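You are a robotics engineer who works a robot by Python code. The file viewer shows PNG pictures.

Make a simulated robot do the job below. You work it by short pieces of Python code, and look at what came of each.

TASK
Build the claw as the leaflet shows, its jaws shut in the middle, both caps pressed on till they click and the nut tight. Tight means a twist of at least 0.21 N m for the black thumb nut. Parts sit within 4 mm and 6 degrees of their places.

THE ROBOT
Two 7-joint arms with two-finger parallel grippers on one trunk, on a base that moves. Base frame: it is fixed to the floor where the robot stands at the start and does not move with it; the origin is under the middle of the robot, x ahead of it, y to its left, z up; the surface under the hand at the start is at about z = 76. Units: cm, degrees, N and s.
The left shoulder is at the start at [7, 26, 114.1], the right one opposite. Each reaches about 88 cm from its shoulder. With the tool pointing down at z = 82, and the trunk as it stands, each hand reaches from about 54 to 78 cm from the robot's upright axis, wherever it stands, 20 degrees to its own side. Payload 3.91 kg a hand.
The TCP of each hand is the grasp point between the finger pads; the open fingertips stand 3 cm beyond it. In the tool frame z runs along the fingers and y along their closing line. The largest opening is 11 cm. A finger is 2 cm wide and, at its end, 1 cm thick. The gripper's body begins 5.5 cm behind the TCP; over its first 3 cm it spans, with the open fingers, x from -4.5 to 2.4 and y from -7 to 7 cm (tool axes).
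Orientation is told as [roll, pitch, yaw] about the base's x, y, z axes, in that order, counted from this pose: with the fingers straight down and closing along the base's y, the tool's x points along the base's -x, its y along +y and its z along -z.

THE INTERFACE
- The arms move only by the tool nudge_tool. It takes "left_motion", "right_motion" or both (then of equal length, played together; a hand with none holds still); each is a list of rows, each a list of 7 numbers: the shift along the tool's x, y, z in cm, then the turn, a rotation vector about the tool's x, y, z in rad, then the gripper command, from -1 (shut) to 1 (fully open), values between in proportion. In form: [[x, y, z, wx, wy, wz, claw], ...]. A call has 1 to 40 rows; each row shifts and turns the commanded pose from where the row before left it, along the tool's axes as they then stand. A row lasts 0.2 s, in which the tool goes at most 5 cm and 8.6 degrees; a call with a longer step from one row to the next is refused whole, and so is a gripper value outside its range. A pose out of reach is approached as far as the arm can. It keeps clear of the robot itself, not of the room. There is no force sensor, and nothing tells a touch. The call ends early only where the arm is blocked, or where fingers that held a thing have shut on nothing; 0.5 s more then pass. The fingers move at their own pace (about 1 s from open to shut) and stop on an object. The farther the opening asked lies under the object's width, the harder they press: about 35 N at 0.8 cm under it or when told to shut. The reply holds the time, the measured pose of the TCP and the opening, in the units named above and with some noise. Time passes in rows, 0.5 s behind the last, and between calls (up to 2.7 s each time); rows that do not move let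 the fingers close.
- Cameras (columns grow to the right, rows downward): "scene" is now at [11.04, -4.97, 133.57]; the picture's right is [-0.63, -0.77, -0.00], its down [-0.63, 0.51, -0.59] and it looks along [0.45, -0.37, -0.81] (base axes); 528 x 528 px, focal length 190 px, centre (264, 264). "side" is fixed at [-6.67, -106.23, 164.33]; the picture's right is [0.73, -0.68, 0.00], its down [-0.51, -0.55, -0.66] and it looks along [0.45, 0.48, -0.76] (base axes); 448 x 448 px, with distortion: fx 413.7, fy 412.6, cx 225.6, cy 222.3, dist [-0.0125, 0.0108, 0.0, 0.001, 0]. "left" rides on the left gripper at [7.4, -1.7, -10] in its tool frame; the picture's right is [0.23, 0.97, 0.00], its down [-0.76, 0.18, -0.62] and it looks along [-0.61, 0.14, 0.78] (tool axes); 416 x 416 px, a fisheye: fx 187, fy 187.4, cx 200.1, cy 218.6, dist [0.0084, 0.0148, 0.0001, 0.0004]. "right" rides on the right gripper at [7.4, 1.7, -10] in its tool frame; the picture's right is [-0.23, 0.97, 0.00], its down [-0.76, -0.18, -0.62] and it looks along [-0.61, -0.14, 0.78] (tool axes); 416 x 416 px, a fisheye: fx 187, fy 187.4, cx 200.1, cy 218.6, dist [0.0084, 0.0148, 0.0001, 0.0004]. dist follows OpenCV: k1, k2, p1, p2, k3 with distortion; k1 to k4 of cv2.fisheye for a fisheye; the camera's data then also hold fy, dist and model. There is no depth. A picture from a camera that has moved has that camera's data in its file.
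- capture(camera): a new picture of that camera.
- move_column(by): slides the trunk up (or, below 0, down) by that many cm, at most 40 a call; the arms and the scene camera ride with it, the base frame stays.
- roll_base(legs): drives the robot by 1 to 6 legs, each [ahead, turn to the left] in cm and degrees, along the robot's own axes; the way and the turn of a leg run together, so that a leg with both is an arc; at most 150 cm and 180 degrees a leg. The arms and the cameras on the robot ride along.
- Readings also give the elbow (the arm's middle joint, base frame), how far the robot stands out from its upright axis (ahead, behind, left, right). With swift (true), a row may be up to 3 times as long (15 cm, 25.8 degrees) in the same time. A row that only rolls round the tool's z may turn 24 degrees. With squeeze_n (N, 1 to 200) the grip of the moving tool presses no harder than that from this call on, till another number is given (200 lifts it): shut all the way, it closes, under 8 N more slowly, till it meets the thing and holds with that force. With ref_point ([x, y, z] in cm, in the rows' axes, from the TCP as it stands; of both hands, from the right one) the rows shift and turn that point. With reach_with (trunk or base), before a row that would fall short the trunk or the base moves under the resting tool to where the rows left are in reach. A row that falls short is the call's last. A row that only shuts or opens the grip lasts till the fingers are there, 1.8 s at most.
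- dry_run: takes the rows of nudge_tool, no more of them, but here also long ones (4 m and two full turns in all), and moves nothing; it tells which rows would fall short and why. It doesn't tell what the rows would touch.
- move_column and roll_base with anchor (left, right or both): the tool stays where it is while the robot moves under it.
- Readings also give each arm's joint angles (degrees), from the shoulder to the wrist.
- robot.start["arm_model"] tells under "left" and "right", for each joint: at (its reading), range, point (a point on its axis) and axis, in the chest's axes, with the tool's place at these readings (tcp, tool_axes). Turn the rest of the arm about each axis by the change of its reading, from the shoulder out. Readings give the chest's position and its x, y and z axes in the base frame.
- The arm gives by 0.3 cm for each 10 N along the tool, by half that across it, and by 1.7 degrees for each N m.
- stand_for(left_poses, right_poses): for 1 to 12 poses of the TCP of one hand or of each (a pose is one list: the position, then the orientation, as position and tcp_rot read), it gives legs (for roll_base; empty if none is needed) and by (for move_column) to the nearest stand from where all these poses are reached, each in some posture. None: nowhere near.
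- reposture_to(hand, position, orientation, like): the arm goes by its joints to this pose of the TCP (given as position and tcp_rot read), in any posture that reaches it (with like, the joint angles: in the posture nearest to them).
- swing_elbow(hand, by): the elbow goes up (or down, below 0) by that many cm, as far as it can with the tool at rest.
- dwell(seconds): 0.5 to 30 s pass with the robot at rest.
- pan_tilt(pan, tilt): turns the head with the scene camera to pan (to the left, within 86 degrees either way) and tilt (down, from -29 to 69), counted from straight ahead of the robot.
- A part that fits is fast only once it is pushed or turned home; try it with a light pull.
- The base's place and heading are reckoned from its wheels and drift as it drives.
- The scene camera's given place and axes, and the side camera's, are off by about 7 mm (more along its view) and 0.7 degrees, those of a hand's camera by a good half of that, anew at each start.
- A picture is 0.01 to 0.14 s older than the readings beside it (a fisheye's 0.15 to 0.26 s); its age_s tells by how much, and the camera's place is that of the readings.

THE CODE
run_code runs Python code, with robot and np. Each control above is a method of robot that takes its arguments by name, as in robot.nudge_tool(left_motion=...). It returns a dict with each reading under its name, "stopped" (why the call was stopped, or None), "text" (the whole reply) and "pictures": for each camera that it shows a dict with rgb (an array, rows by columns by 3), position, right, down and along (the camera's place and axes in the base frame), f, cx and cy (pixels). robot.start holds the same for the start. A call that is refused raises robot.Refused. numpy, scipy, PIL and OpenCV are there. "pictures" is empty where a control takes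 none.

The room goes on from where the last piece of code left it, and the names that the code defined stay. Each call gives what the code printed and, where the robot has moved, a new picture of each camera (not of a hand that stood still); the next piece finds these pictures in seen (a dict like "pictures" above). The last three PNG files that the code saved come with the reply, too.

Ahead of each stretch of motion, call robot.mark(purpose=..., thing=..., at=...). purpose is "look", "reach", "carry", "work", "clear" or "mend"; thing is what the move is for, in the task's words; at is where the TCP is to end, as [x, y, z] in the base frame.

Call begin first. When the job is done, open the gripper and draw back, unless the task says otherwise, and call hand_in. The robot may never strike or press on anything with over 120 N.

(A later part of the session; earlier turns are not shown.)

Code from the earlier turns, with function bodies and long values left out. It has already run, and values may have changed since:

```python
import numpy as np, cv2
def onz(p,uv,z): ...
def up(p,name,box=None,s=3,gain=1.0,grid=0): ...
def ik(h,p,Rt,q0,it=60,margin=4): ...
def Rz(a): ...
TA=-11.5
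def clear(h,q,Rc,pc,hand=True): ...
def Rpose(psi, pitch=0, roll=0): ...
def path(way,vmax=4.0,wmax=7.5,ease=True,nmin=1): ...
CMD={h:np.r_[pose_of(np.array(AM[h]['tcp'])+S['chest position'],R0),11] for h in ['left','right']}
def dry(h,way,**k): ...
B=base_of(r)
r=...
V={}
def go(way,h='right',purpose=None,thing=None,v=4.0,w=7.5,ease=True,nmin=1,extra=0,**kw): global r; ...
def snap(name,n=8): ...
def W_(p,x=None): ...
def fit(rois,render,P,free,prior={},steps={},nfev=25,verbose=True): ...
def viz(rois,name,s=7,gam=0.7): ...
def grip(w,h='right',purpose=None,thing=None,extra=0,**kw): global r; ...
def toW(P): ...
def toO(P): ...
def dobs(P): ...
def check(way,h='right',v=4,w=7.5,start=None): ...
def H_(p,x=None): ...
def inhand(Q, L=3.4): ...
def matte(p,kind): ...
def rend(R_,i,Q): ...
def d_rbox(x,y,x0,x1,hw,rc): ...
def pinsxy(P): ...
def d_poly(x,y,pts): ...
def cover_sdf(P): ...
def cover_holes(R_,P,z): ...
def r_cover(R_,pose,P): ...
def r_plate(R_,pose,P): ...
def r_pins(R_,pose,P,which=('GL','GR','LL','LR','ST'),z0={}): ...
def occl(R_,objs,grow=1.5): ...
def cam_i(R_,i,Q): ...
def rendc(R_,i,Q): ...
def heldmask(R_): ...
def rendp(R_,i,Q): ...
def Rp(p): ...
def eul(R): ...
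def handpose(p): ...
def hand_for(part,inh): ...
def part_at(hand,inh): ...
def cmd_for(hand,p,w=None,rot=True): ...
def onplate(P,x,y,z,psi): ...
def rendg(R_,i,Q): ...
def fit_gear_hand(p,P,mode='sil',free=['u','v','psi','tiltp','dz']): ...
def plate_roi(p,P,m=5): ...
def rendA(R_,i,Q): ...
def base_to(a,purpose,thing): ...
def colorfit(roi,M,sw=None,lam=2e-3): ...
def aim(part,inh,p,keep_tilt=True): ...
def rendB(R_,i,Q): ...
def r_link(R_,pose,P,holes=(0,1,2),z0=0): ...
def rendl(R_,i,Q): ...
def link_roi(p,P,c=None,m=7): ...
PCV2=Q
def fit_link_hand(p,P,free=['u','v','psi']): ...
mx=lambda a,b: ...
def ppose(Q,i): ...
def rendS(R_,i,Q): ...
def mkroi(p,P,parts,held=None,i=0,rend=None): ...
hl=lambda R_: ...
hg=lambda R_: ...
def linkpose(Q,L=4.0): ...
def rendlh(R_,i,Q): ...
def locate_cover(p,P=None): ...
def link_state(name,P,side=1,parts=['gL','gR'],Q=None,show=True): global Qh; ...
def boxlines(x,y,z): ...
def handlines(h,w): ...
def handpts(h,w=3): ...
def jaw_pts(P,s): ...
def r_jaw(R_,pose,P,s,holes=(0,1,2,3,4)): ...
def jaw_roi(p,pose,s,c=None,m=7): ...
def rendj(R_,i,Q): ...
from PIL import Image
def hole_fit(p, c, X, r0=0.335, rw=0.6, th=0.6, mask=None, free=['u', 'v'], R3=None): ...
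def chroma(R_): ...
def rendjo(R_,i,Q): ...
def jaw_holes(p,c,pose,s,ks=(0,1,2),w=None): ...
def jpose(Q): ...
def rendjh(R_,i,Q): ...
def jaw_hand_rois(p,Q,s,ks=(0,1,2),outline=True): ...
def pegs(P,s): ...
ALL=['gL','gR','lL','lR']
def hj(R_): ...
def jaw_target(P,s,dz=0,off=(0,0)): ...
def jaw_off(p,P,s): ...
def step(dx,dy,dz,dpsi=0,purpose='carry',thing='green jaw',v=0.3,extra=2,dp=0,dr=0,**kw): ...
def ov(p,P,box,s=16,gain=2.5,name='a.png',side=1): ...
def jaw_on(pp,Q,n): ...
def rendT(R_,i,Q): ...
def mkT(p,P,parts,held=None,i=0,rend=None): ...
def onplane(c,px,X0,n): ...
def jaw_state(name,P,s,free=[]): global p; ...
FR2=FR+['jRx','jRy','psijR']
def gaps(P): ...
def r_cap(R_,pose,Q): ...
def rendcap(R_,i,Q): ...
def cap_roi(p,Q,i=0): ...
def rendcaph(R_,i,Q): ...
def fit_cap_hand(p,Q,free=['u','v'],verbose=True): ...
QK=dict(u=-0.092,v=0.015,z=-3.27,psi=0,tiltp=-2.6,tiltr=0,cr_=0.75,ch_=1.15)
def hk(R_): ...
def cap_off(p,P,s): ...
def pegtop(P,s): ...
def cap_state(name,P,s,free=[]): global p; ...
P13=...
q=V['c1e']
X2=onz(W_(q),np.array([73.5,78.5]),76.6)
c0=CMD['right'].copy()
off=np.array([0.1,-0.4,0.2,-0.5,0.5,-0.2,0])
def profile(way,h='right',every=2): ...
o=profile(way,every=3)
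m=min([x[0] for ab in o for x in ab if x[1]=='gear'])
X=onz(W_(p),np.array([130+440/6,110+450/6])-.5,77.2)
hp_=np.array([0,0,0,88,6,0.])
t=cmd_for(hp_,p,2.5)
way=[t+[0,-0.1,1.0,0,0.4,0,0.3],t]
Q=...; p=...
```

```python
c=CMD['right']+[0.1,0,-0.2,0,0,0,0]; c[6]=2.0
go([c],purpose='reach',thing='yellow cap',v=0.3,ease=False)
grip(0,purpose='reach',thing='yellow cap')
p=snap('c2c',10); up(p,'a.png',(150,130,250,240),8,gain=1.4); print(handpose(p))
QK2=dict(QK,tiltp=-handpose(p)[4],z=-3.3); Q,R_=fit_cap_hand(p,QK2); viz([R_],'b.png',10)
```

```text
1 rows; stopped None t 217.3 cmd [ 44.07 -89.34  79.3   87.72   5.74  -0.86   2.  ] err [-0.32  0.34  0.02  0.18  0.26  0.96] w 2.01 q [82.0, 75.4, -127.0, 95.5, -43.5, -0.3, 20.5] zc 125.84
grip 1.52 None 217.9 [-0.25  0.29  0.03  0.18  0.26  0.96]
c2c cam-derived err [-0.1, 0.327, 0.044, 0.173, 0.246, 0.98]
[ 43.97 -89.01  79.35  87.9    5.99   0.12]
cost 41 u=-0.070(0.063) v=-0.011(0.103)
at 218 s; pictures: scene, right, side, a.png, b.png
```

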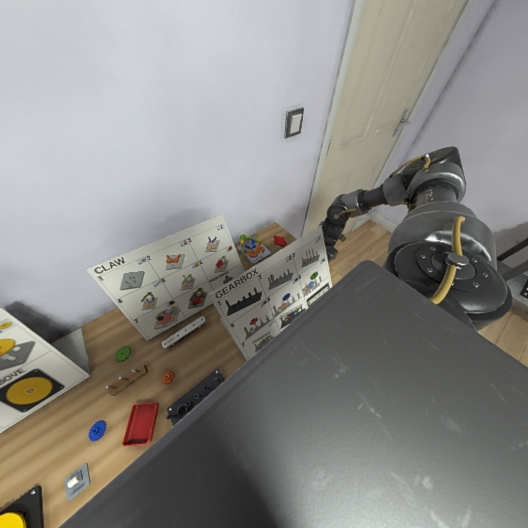

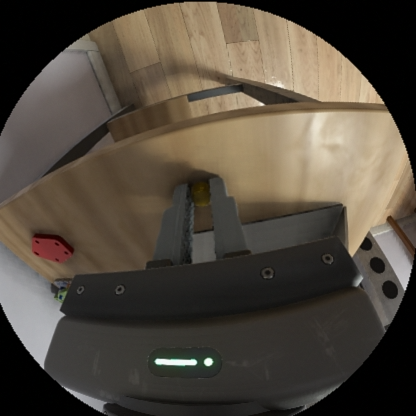

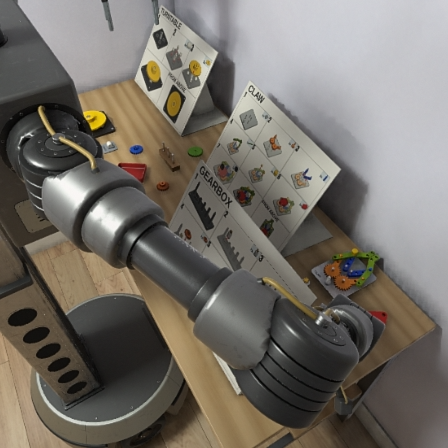

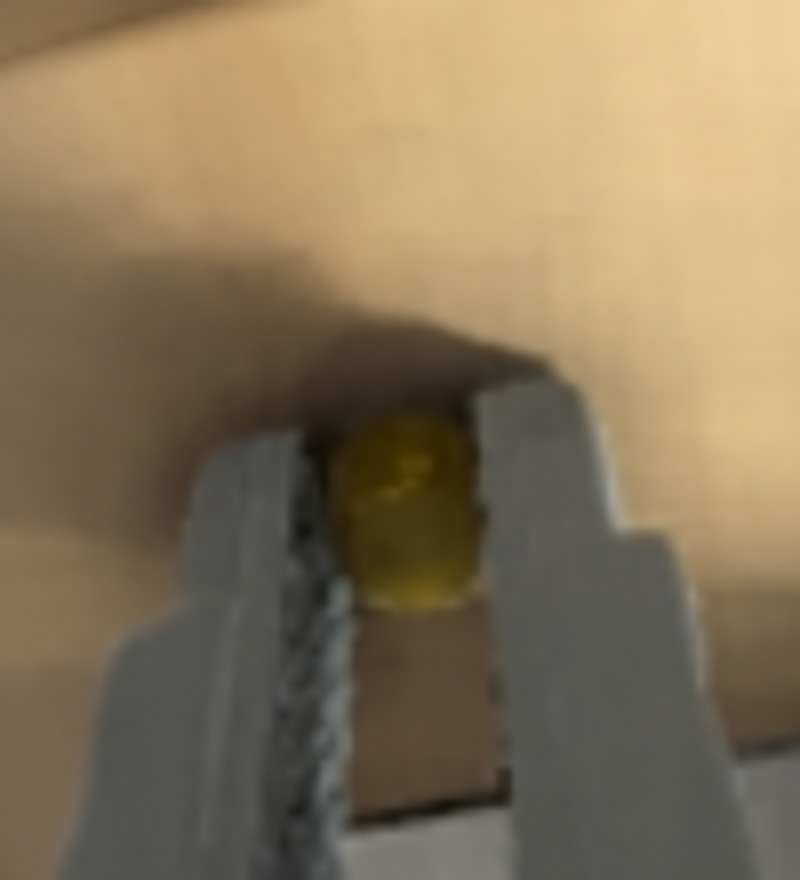

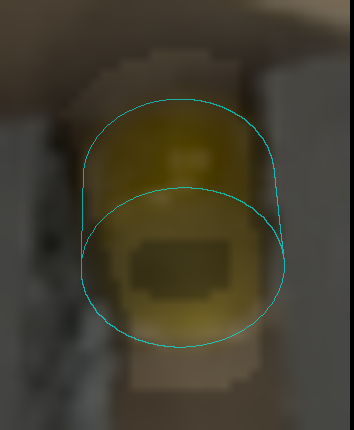

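```python
QK1_=dict(QK); QK=dict(QK,u=-0.08,v=0.015,z=-3.33,tiltp=-6.0)
a,b=pegtop(P13,-1); hf=hand_for(np.r_[(a+b)/2+[0,0,2.2],8,0,0],jpose(QK)); t=np.r_[hf+[0.45,-0.6,0.45,-0.55,0.6,-0.15],0]; print(hf,t)
c0=CMD['right'].copy()
way=[c0+[0,-0.3,2.2,0,0.3,0,0],[50,-91.3,87,72,7,-0.5,0],[59,-88,90,42,6.6,-0.3,0],t+[-2.5,-2.2,3,7,0,0,0],t]
if check(way):
    go(way,purpose='carry',thing='yellow cap',extra=3); p=snap('k2a',12); up(p,'a.png',(130,80,300,250),6,gain=1.7)
```

```text
[ 73.69 -76.09  84.6    8.     6.    -0.  ] [ 74.14 -76.69  85.05   7.45   6.6   -0.15   0.  ]
arm (np.float64(3.0), 'wall', [74.0, -77.0, 85.0]) hand (np.float64(2.2), 'wall', [74.0, -77.0, 85.0]) q [  82.   33. -110.   48.  -60.   10.  102.] (13, 'every row is in reach')
17 rows; stopped None t 221.5 cmd [ 74.14 -76.69  85.05   7.45   6.6   -0.15   0.  ] err [-0.19  0.62 -0.46  0.55 -0.7   0.45] w 1.52 q [79.7, 32.1, -106.6, 45.1, -61.9, 8.3, 99.1] zc 126.16
k2a cam-derived err [-0.284, 0.547, -0.528, 0.556, -0.69, 0.367]
at 221 s; pictures: scene, right, side, a.png
```

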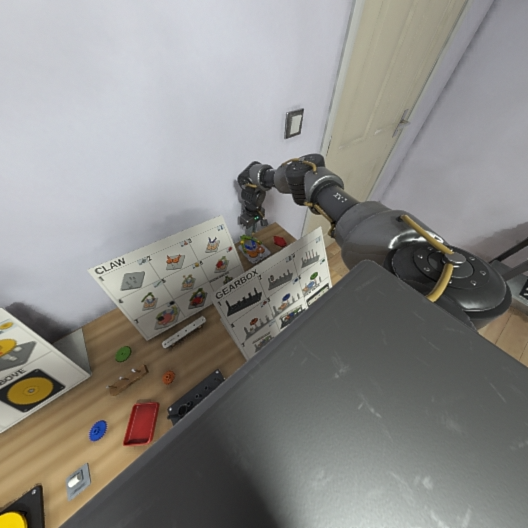

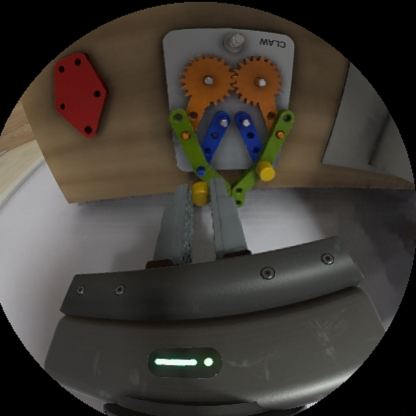

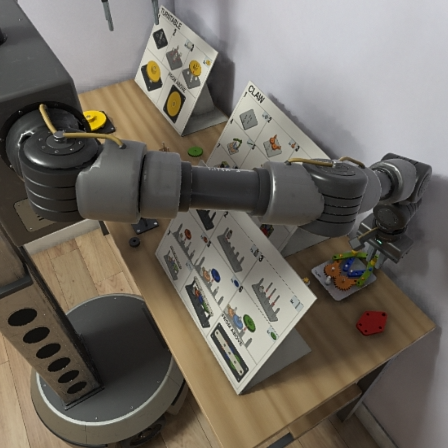

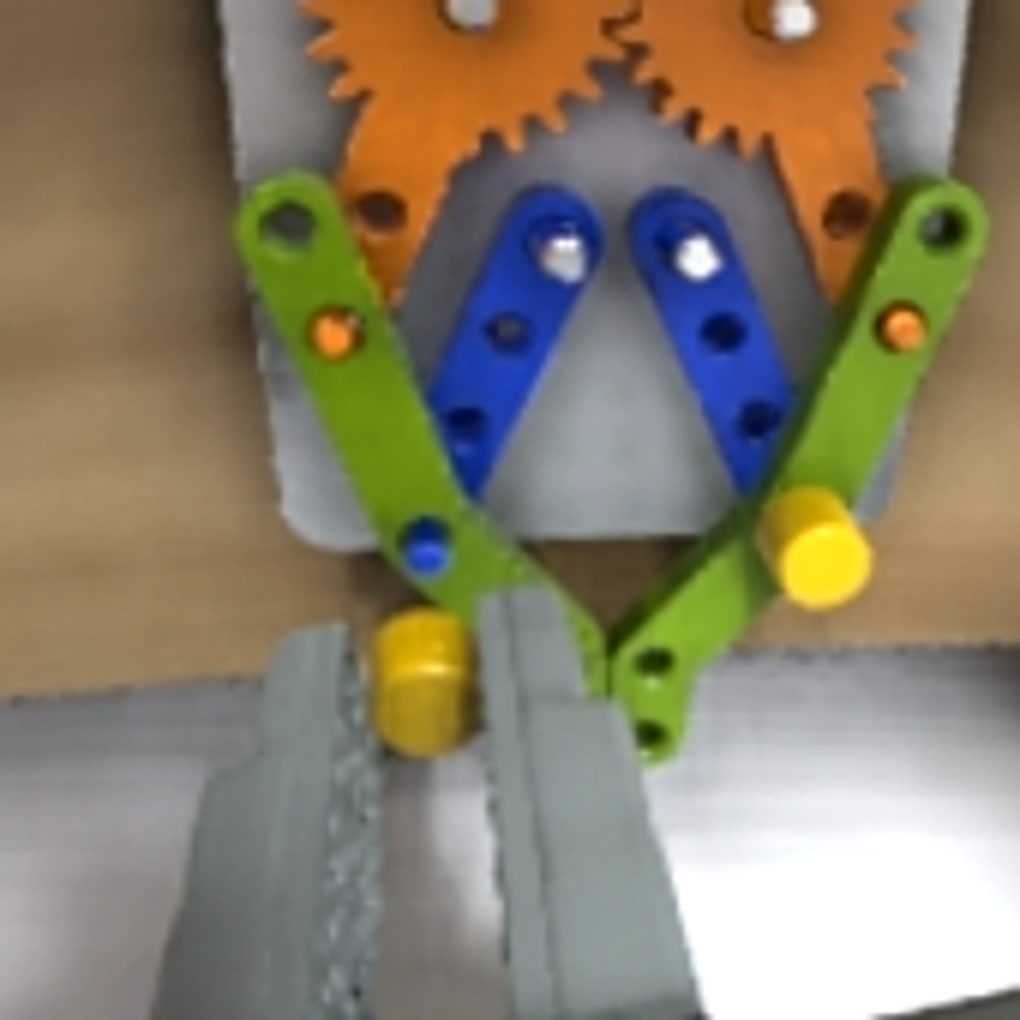

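```python
rendT0=rendT
def cap_on(pp,Q,n):
    return onplate(pp,Q['k%sx'%n],Q['k%sy'%n],Q['k%sz'%n],0)
def rendT(R_,i,Q):
    o=rendT0(R_,i,Q); pp=ppose(Q,i)
    for n in 'LR':
        if 'k'+n in R_.parts: o=o+r_cap(R_,cap_on(pp,Q,n),dict(cr_=0.745,ch_=1.15))
    return o
PARTS=ALL+['jL','jR','kL']
P=dict(P13,kLx=7.72,kLy=3.0,kLz=1.66,kRx=7.74,kRy=-2.95,kRz=1.66)
for it in range(4):
    R_=mkT(p,P,PARTS,hk); P=fit([R_],rendT,P,['u','v','z','psi'],verbose=it==3)
cap_off(p,P,-1)
P14=fit([R_],rendT,P,['u','v','z','psi','kLx','kLy']+FR2); viz([R_],'a.png',6); cap_off(p,P14,-1); gaps(P14)
Q,R1=fit_cap_hand(p,QK); Q,R2=fit_cap_hand(p,QK,['u','v','tiltp']);Q,R3=fit_cap_hand(V['k1a'],QK1_,['u','v','tiltp']); viz([R1,R2,R3],'b.png',10)
```

```text
cost 2800 u=66.412(0.004) v=-72.746(0.004) z=76.586(0.010) psi=-2.319(0.049)
cap - peg (hand xy): via link [0.074, -0.099, 2.288] via jaw [0.074, -0.092, 2.288] tilt [-0.09  0.22]
cost 2570 u=66.414(0.005) v=-72.757(0.006) z=76.595(0.013) psi=-2.313(0.096) kLx=7.703(0.020) kLy=3.008(0.021) psiL=25.521(0.173) psiR=-24.579(0.234) psilL=26.594(0.858) psilR=-24.791(0.561) gLx=-0.013(0.010) gLy=0.022(0.009) gRx=-0.026(0.011) gRy=-0.004(0.012) lLx=0.007(0.028) lRx=-0.025(0.027) lLy=0.013(0.030) lRy=-0.024(0.028) jLx=4.287(0.018) jLy=4.078(0.014) psijL=-17.637(0.180) jRx=4.332(0.025) jRy=-4.005(0.020) psijR=17.692(0.340)
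cap - peg (hand xy): via link [0.077, -0.085, 2.279] via jaw [0.07, -0.101, 2.279] tilt [-0.09  0.22]
left face y [np.float64(0.05), np.float64(0.06)] right face y [np.float64(0.03), np.float64(0.02)]
cost 146 u=-0.071(0.018) v=0.060(0.037)
cost 138 u=-0.032(0.036) v=0.030(0.041) tiltp=-1.877(3.615)
cost 111 u=-0.024(0.030) v=0.022(0.029) tiltp=5.076(3.347)
at 221 s; pictures: a.png, b.png
```

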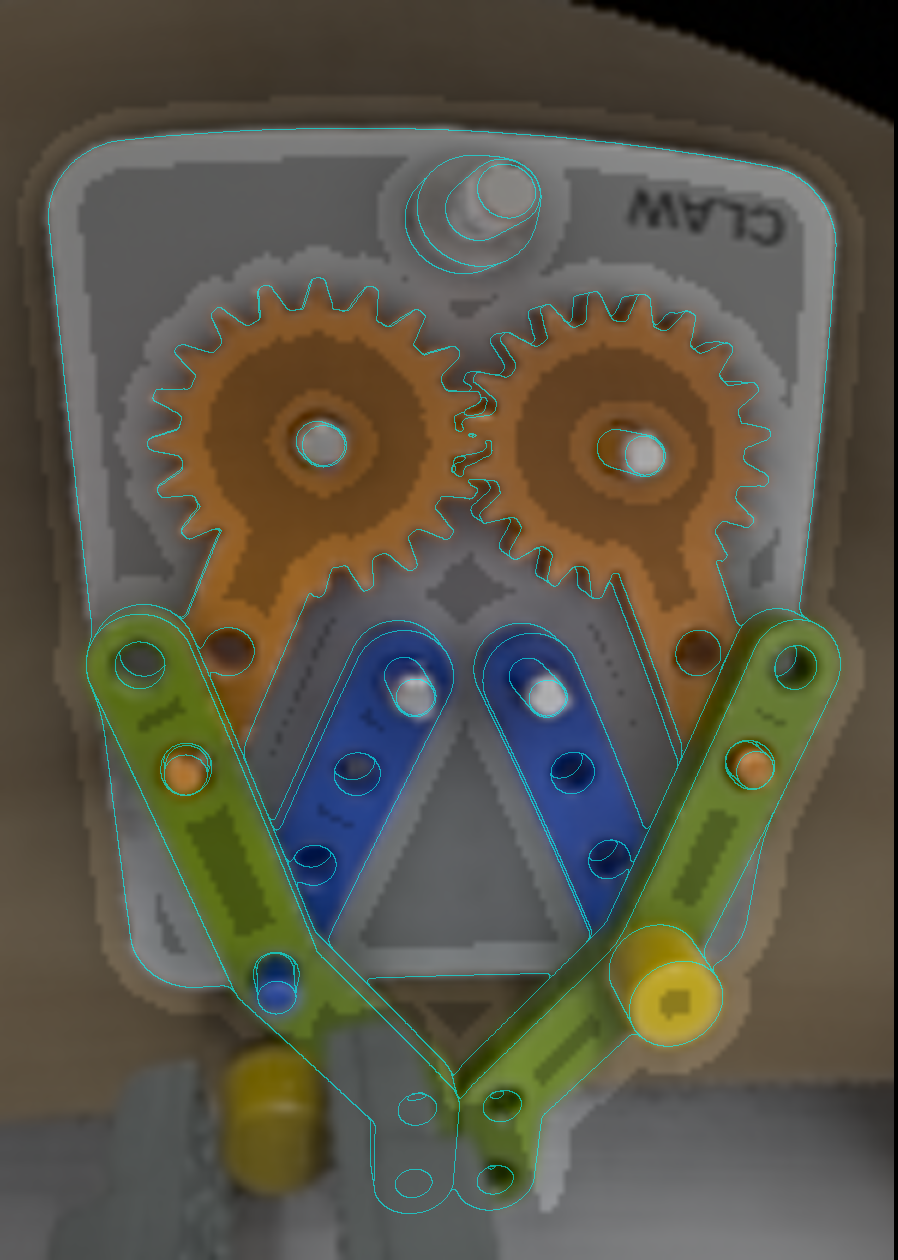

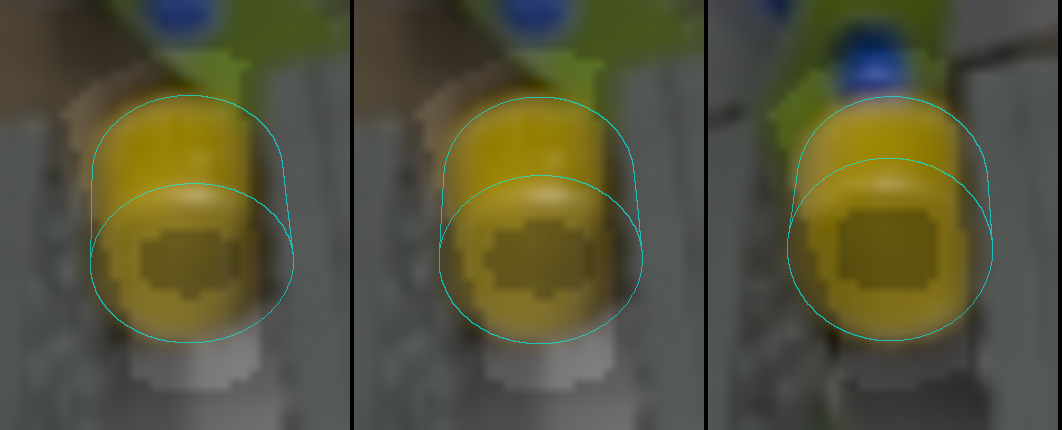

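```python
step(-0.04,0.05,-1.95,thing='yellow cap',v=0.5)
P14=cap_state('k2b',P14,-1)
```

```text
6 rows; stopped None t 222.8 cmd [ 74.09 -76.64  83.1    7.45   6.6   -0.15   0.  ] err [-0.37  0.56 -0.5   0.55 -0.7   0.45] w 1.52 q [77.6, 30.7, -106.9, 42.0, -60.1, 9.0, 98.0] zc 126.16
k2b cam-derived err [-0.249, 0.644, -0.377, 0.457, -0.616, 0.339]
cost 2958 u=66.513(0.003) v=-72.673(0.004) z=76.677(0.008) psi=-2.418(0.043)
cap - peg (hand xy): via link [-0.011, -0.002, 0.398] via jaw [-0.018, -0.019, 0.398] tilt [-0.02  0.19]
cost 175 u=-0.078(0.016) v=0.035(0.026)
at 223 s; pictures: scene, right, side, a.png
```

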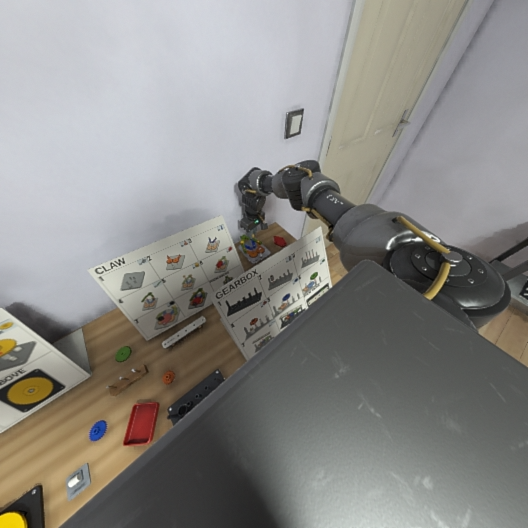

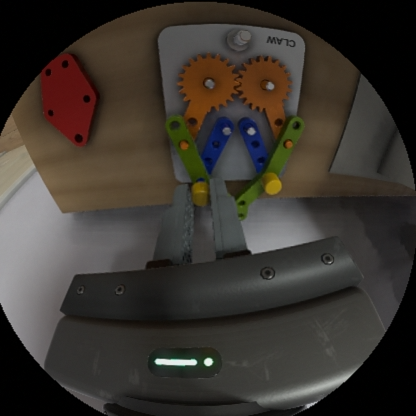

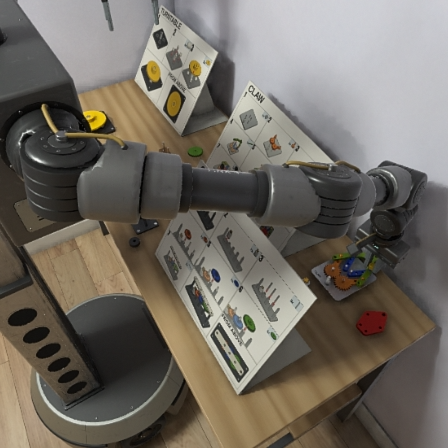

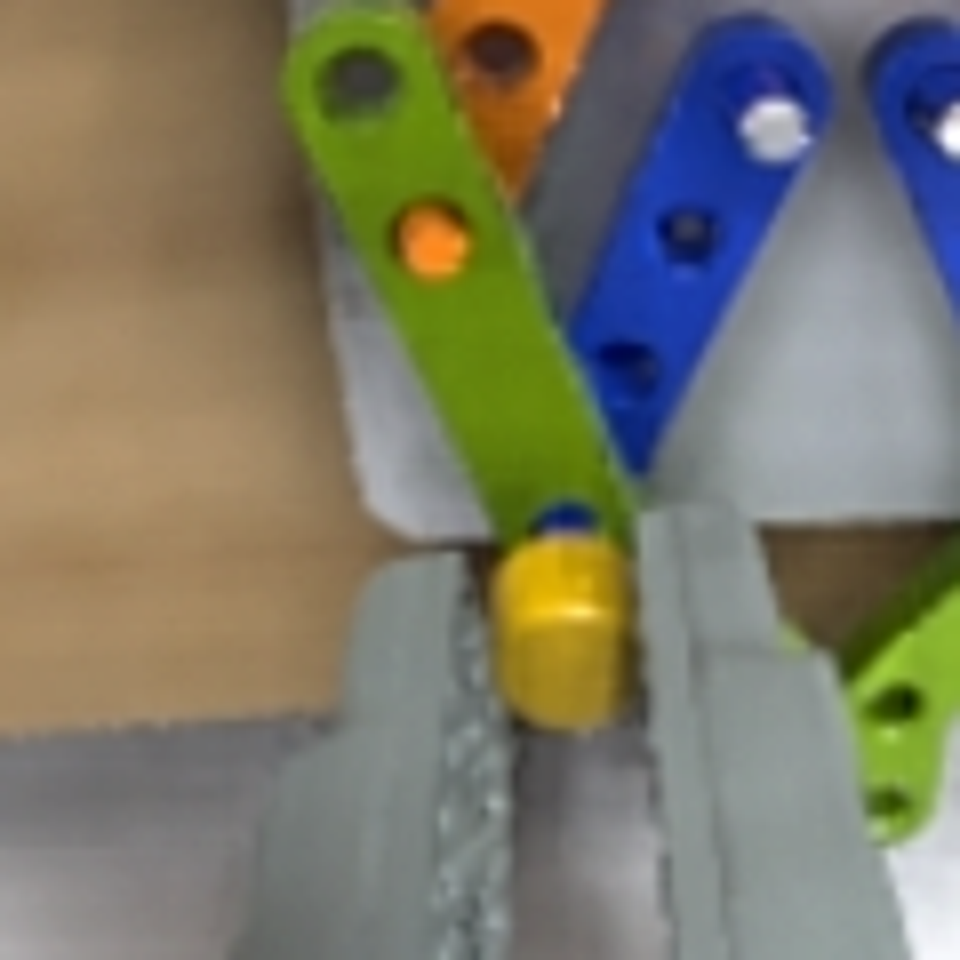

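```python
step(0.005,0.0,-0.75,thing='yellow cap',v=0.13)
P14=cap_state('k2c',P14,-1,['psiR','psilR','jRx','jRy','psijR'])
```

```text
8 rows; stopped None t 224.5 cmd [ 74.1  -76.64  82.35   7.45   6.6   -0.15   0.  ] err [-0.33  0.69 -0.38  0.55 -0.7   0.45] w 1.52 q [76.8, 30.2, -107.0, 41.0, -59.5, 9.2, 97.7] zc 126.16
k2c cam-derived err [-0.467, 0.732, -0.345, 0.632, -0.669, 0.364]
cost 2948 u=66.296(0.003) v=-72.683(0.003) z=76.708(0.007) psi=-2.210(0.042)
cap - peg (hand xy): via link [-0.012, 0.072, -0.351] via jaw [-0.019, 0.055, -0.351] tilt [-0.07  0.21]
cost 2934 u=66.295(0.003) v=-72.684(0.004) z=76.709(0.007) psi=-2.232(0.046) psiR=-24.532(0.162) psilR=-24.383(0.365) jRx=4.352(0.022) jRy=-3.971(0.017) psijR=17.414(0.541)
cap - peg (hand xy): via link [-0.029, 0.047, -0.352] via jaw [-0.044, 0.046, -0.352] tilt [-0.07  0.21]
cost 101 u=-0.065(0.020) v=0.035(0.034)
at 225 s; pictures: scene, right, side, a.png
```

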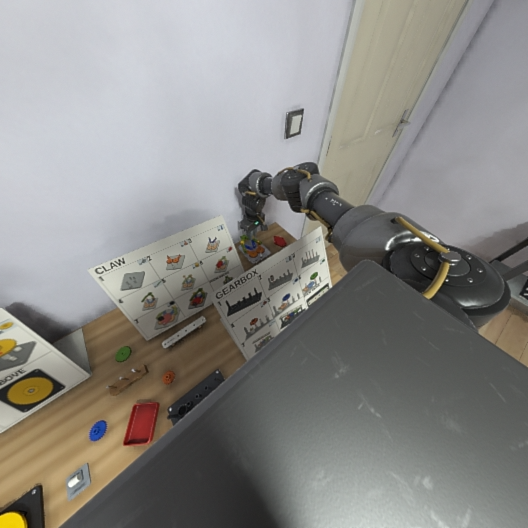

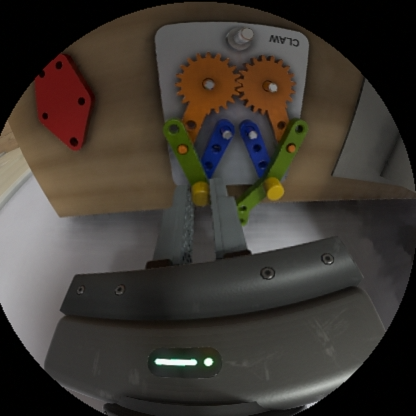

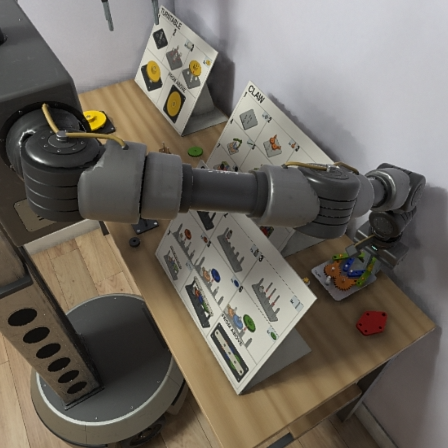

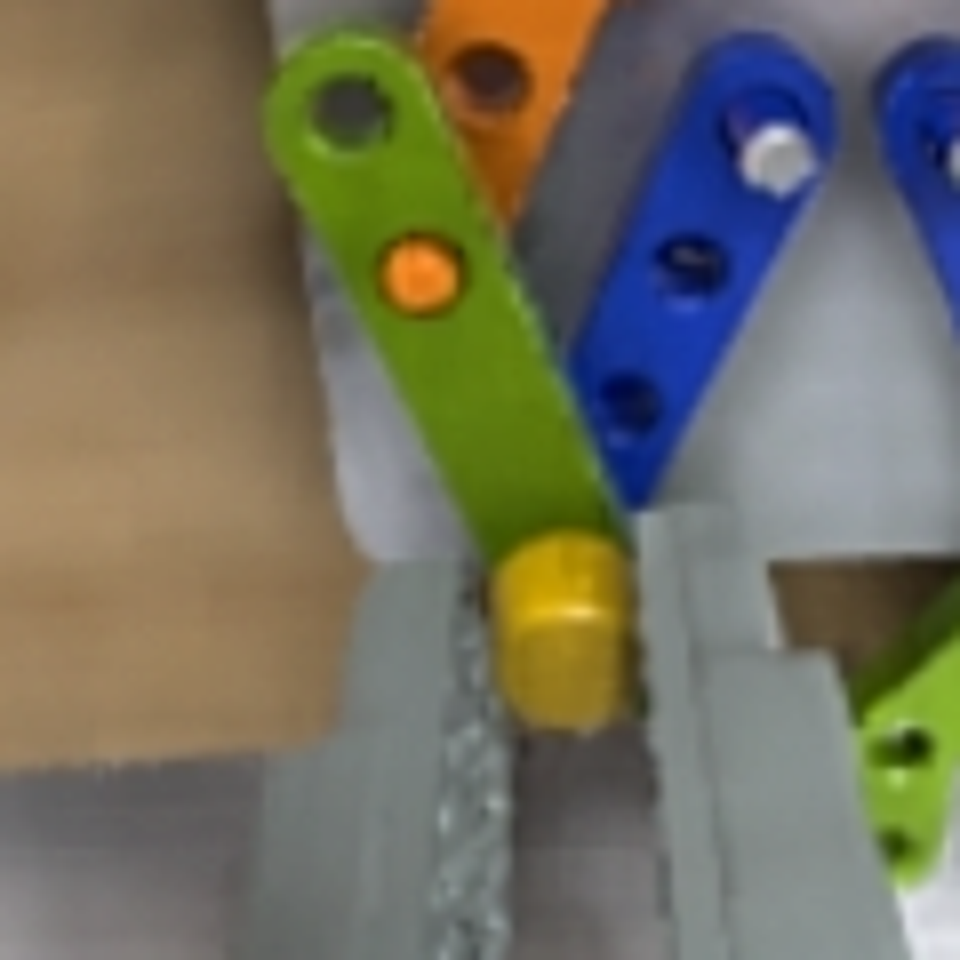

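```python
step(0,-0.015,-1.35,purpose='work',thing='yellow cap',v=0.18,extra=2)
P14=cap_state('k2d',P14,-1,['psiR','psilR','jRx','jRy','psijR'])
```

```text
10 rows; stopped None t 226.6 cmd [ 74.1  -76.66  81.     7.45   6.6   -0.15   0.  ] err [-0.22  0.71  0.61  0.65 -0.2   0.35] w 1.52 q [76.1, 29.3, -107.2, 38.7, -58.8, 10.1, 96.7] zc 126.04
k2d cam-derived err [-0.399, 0.535, 0.797, 0.625, -0.176, 0.328]
cost 3226 u=66.355(0.003) v=-72.851(0.003) z=76.830(0.007) psi=-2.200(0.042)
cap - peg (hand xy): via link [0.002, -0.005, -0.679] via jaw [-0.014, -0.006, -0.679] tilt [0.42 0.18]
cost 3220 u=66.354(0.003) v=-72.850(0.003) z=76.828(0.007) psi=-2.200(0.046) psiR=-24.581(0.154) psilR=-24.312(0.377) jRx=4.369(0.021) jRy=-3.987(0.017) psijR=17.428(0.617)
cap - peg (hand xy): via link [-0.001, -0.011, -0.678] via jaw [-0.027, 0.011, -0.678] tilt [0.42 0.18]
cost 104 u=-0.071(0.021) v=0.036(0.036)
at 227 s; pictures: scene, right, side, a.png
```

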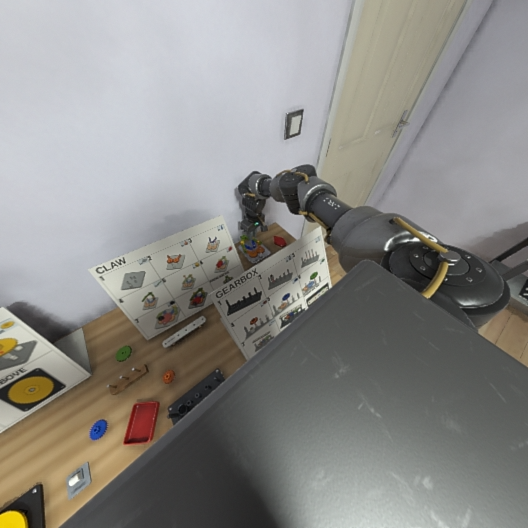

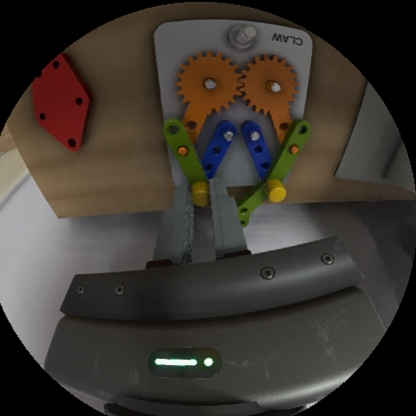

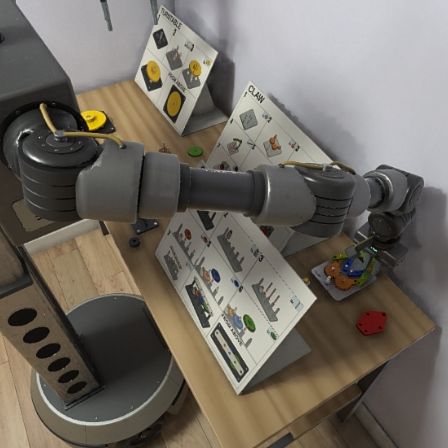

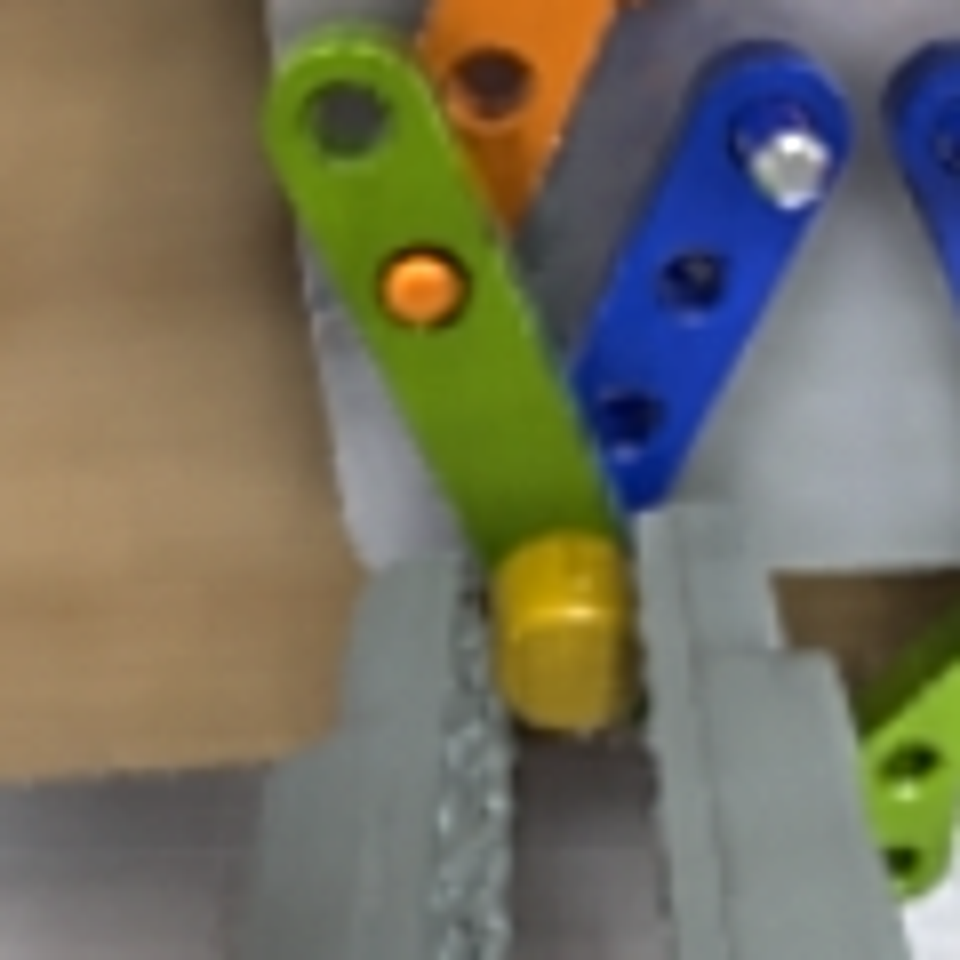

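```python
step(0,0,1.3,purpose='work',thing='yellow cap',v=0.33,extra=2)
Pp=cap_state('k2e',P14,-1,['psiR','psilR','jRx','jRy','psijR','jRz','lRz','lLz'])
ims=[cv2.resize(np.clip(V[n]['rgb'][105:225,155:265].astype(float)*1.8,0,255).astype(np.uint8),None,fx=6,fy=6,interpolation=cv2.INTER_CUBIC) for n in('k2c','k2d','k2e')]
im=np.hstack(ims); im[::60]=255; Image.fromarray(im).save('a.png')
```

```text
6 rows; stopped None t 228.0 cmd [ 74.1  -76.66  82.3    7.45   6.6   -0.15   0.  ] err [-0.17  0.67 -0.32  0.45 -0.6   0.45] w 1.52 q [76.6, 30.1, -106.6, 40.4, -59.7, 9.2, 97.2] zc 126.12
k2e cam-derived err [-0.375, 0.665, -0.315, 0.573, -0.611, 0.308]
cost 3232 u=66.375(0.003) v=-72.696(0.003) z=76.818(0.007) psi=-2.175(0.042)
cap - peg (hand xy): via link [-0.028, -0.039, -0.481] via jaw [-0.054, -0.018, -0.481] tilt [-0.01  0.16]
cost 3128 u=66.374(0.003) v=-72.695(0.003) z=76.816(0.007) psi=-2.196(0.046) psiR=-24.330(0.147) psilR=-25.248(0.607) jRx=4.268(0.058) jRy=-3.984(0.024) psijR=17.359(0.527) jRz=1.962(0.167) lRz=1.013(0.062) lLz=0.753(0.038)
cap - peg (hand xy): via link [0.019, 0.027, -0.479] via jaw [0.046, -0.033, -0.479] tilt [-0.01  0.16]
cost 111 u=-0.063(0.021) v=0.037(0.035)
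at 228 s; pictures: scene, right, side, a.png
```

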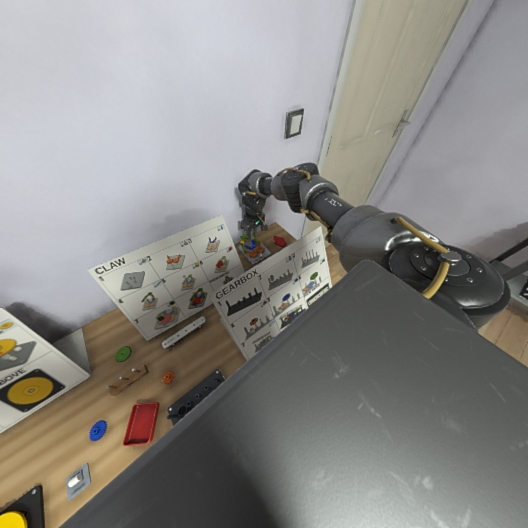

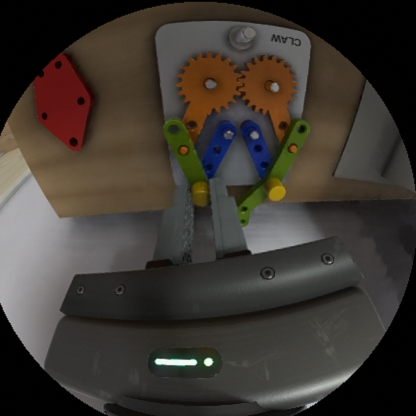

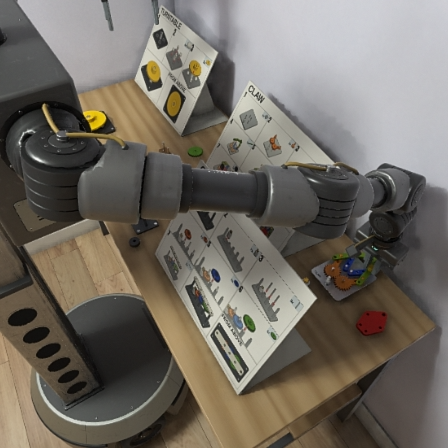

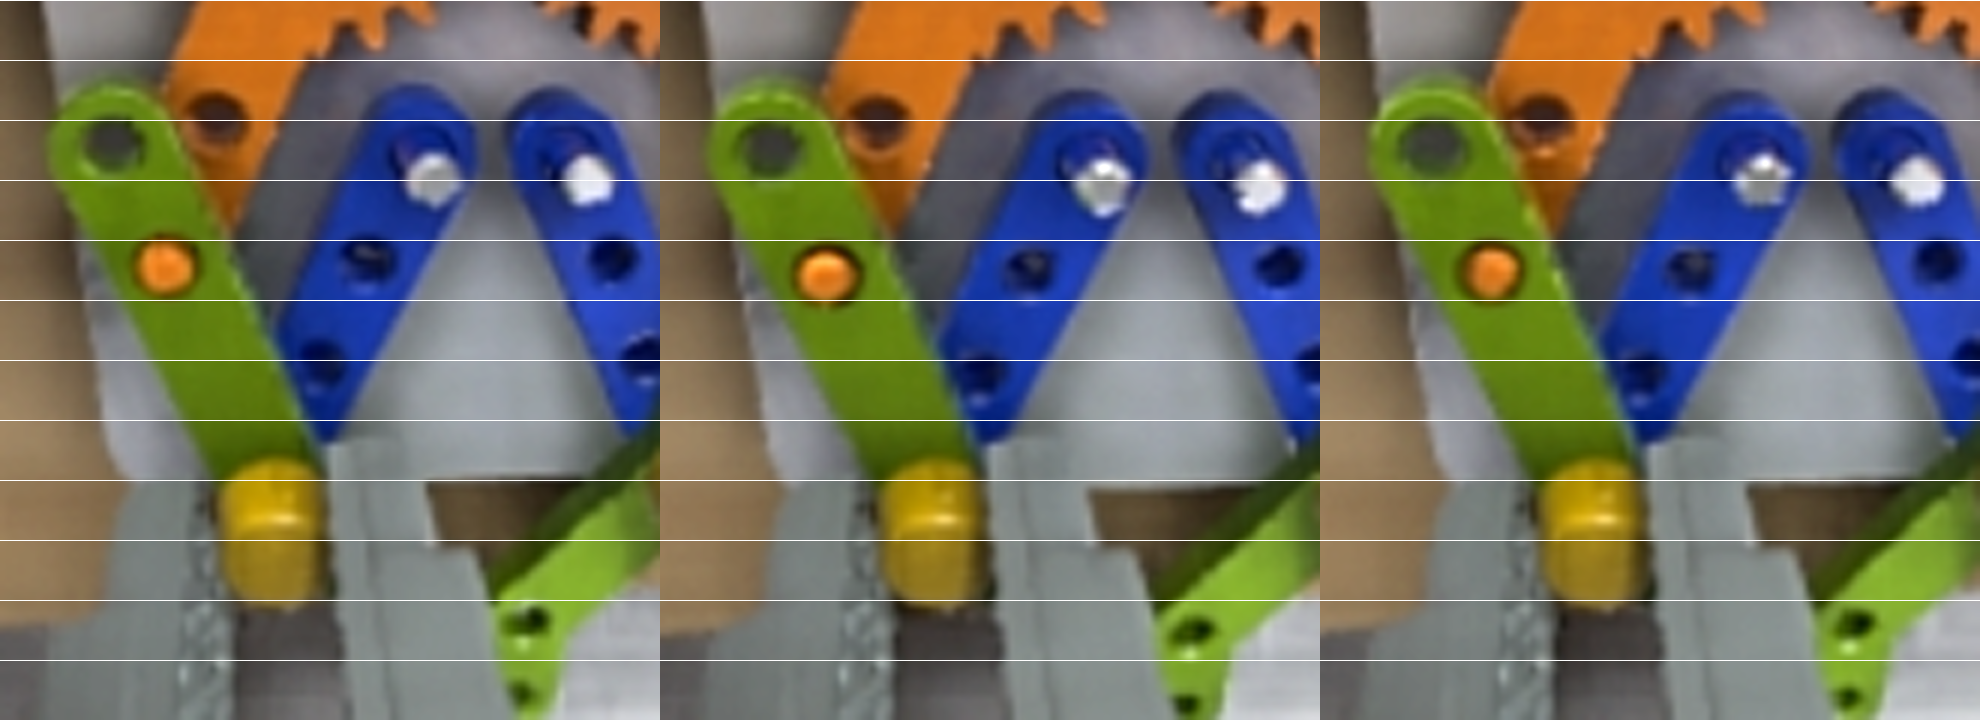

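```python
step(0,0,-0.28,purpose='work',thing='yellow cap',v=0.15,extra=0)
grip(2.2,purpose='clear',thing='yellow cap')
print({k:round(float(v),3) for k,v in PCV2.items()})
```

```text
2 rows; stopped None t 228.6 cmd [ 74.1  -76.66  82.02   7.45   6.6   -0.15   0.  ] err [-0.25  0.72 -0.21  0.45 -0.6   0.45] w 1.52 q [76.4, 29.7, -106.8, 39.7, -59.5, 9.5, 96.9] zc 126.13
grip 2.17 None 229.3 [-0.24  0.73 -0.4   0.75 -0.6   0.45]
{'gy': 2.007, 'lx': 3.402, 'ly': 0.903, 'sx': 3.096, 'x0': -4.5, 'x1': 8.8, 'hw': 5.35, 'rc': 1.0, 'pt': 0.5, 'pinr': 0.27, 'pinh': 1.8, 'pinc': 0.02, 'bor': 0.65, 'boh': 0.9, 'str': 0.39, 'sth': 2.8, 'stc': 0.08, 'cr': 0.859, 'chr': 0.293, 'chs': 0.411, 'cth': 0.744, 'u': 65.827, 'v': -86.041, 'psi': 179.525, 'd00': -0.072, 'd01': 0.255, 'd02': 0.006, 'd10': 0.105, 'd11': -0.038, 'd12': 0.019, 'd20': -0.045, 'd21': -0.036, 'd22': 0.004, 'cost': 665.129, 'd30': -0.056, 'd31': 0.122, 'd32': -0.034, 'd40': 0.116, 'd41': -0.117, 'd42': 0.117, 'd50': 0.08, 'd51': 0.093, 'd52': -0.007}
at 229 s; pictures: scene, right, side
```

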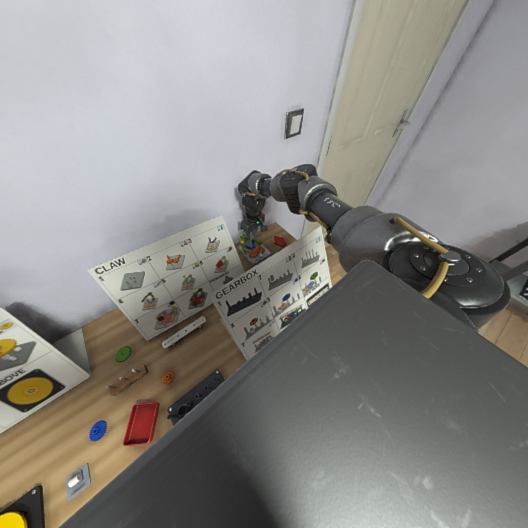

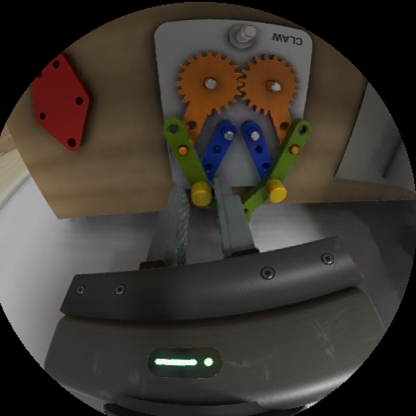

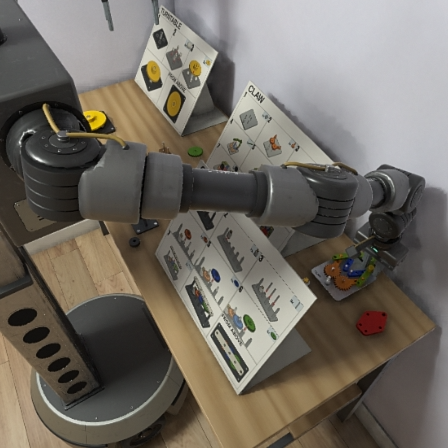

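```python
c0=CMD['right'].copy(); off=np.array([0.25,-0.6,0.35,-0.5,0,-0.6,0])
way=[c0+[0,0,1.9,0,0,0,0.2],[72,-79.5,86,28,4.5,-0.3,5],[68,-84.5,85,68,1.5,-0.5,9],np.array([65.65,-86.2,81.8,89.3,0,0,9.8])+off]
way2=[np.array([65.65,-86.2,79,89.3,0,0,9.8])+off,np.array([65.65,-86.2,82,89.3,0,0,9.8])+off,[66,-80,86,190,0,0,0],[66.6,-73.3,84.5,267.5,0,0,0],[66.6,-73.3,80.8,267.5,0,0,0]]
print(check(way)); o=profile(way+way2,every=6); print(dry('right',way+way2,v=5,w=8.5))
```

```text
arm (np.float64(2.9), 'wall', [74.0, -77.0, 83.0]) hand (np.float64(2.3), 'wall', [74.0, -77.0, 83.0]) q [  85.   42. -130.   56.  -49.   19.   23.] (12, 'every row is in reach')
True
[ 74. -77.  83.   7.] 2.9 wall | 2.3 wall [  78.   31. -106.   42.  -60.    8.   98.]
[ 72. -79.  86.  27.] 4.1 wall | 3.5 wall [  83.   36. -111.   49.  -62.   12.   80.]
[ 70. -82.  86.  50.] 5.7 wall | 4.8 wall [  85.   39. -118.   52.  -59.   17.   59.]
[ 68. -85.  85.  72.] 7.4 wall | 6.7 wall [  86.   42. -125.   55.  -55.   19.   38.]
[ 66. -87.  80.  89.] 8.7 gear | 8.7 wall [  81.   40. -130.   51.  -47.   20.   23.]
[ 66. -86.  85. 105.] 9.0 wall | 8.3 wall [  90.   43. -134.   62.  -49.   19.   11.]
[ 66. -84.  85. 127.] 9.1 wall | 8.5 wall [  93.   42. -139.   66.  -46.   20.   -7.]
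[ 66. -83.  86. 150.] 9.1 wall | 6.1 wall [  94.   41. -139.   68.  -47.   19.  -27.]
[ 66. -81.  86. 172.] 9.1 wall | 4.8 wall [  95.   40. -139.   70.  -47.   18.  -47.]
[ 66. -80.  86. 195.] 9.1 wall | 4.2 wall [  96.   39. -139.   72.  -47.   17.  -67.]
[ 66. -78.  86. 217.] 9.1 wall | 4.7 wall [  96.   38. -139.   74.  -47.   16.  -87.]
[ 66. -76.  86. 240.] 9.0 wall | 6.6 wall [  96.   36. -139.   75.  -46.   15. -106.]
[ 67. -74.  85. 262.] 8.1 claw | 3.3 claw [  95.   34. -139.   76.  -45.   14. -126.]
[ 67. -73.  81. 268.] 7.2 claw | 2.9 claw [  89.   32. -139.   71.  -42.   14. -132.]
(34, 'every row is in reach')
at 229 s; pictures: scene, side
```

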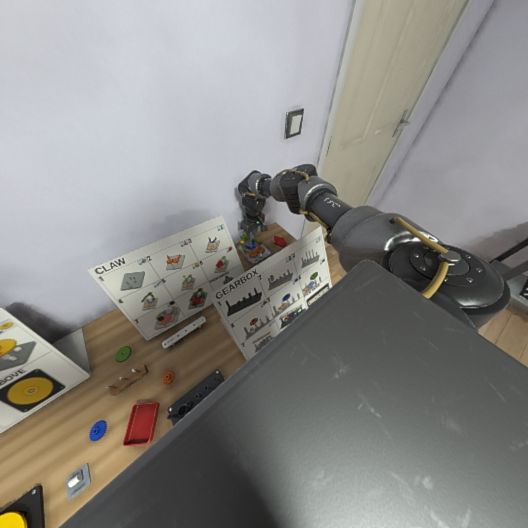

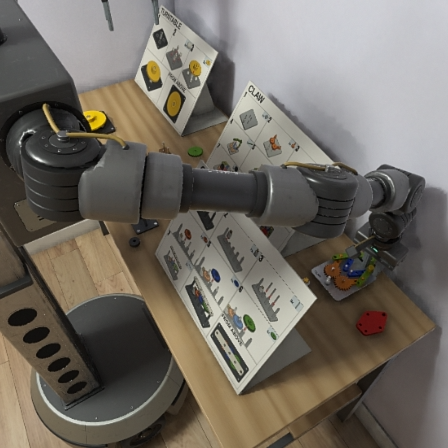

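```python
way[0]=c0+[0,0,2.4,0,0,0,0.3]
go(way,purpose='reach',thing='red cover',v=3,extra=2); p=snap('v1a',12); up(p,'a.png',(100,100,310,270),5,gain=1.5)
```

```text
16 rows; stopped None t 232.6 cmd [ 65.9  -86.8   82.15  88.8    0.    -0.6    9.8 ] err [-0.29  0.58 -0.35  0.3   0.5   0.9 ] w 9.8 q [83.1, 42.7, -125.4, 54.0, -53.2, 18.3, 19.8] zc 125.81
v1a cam-derived err [-0.093, 0.363, -0.305, 0.404, 0.487, 0.794]
at 233 s; pictures: scene, right, side, a.png
```

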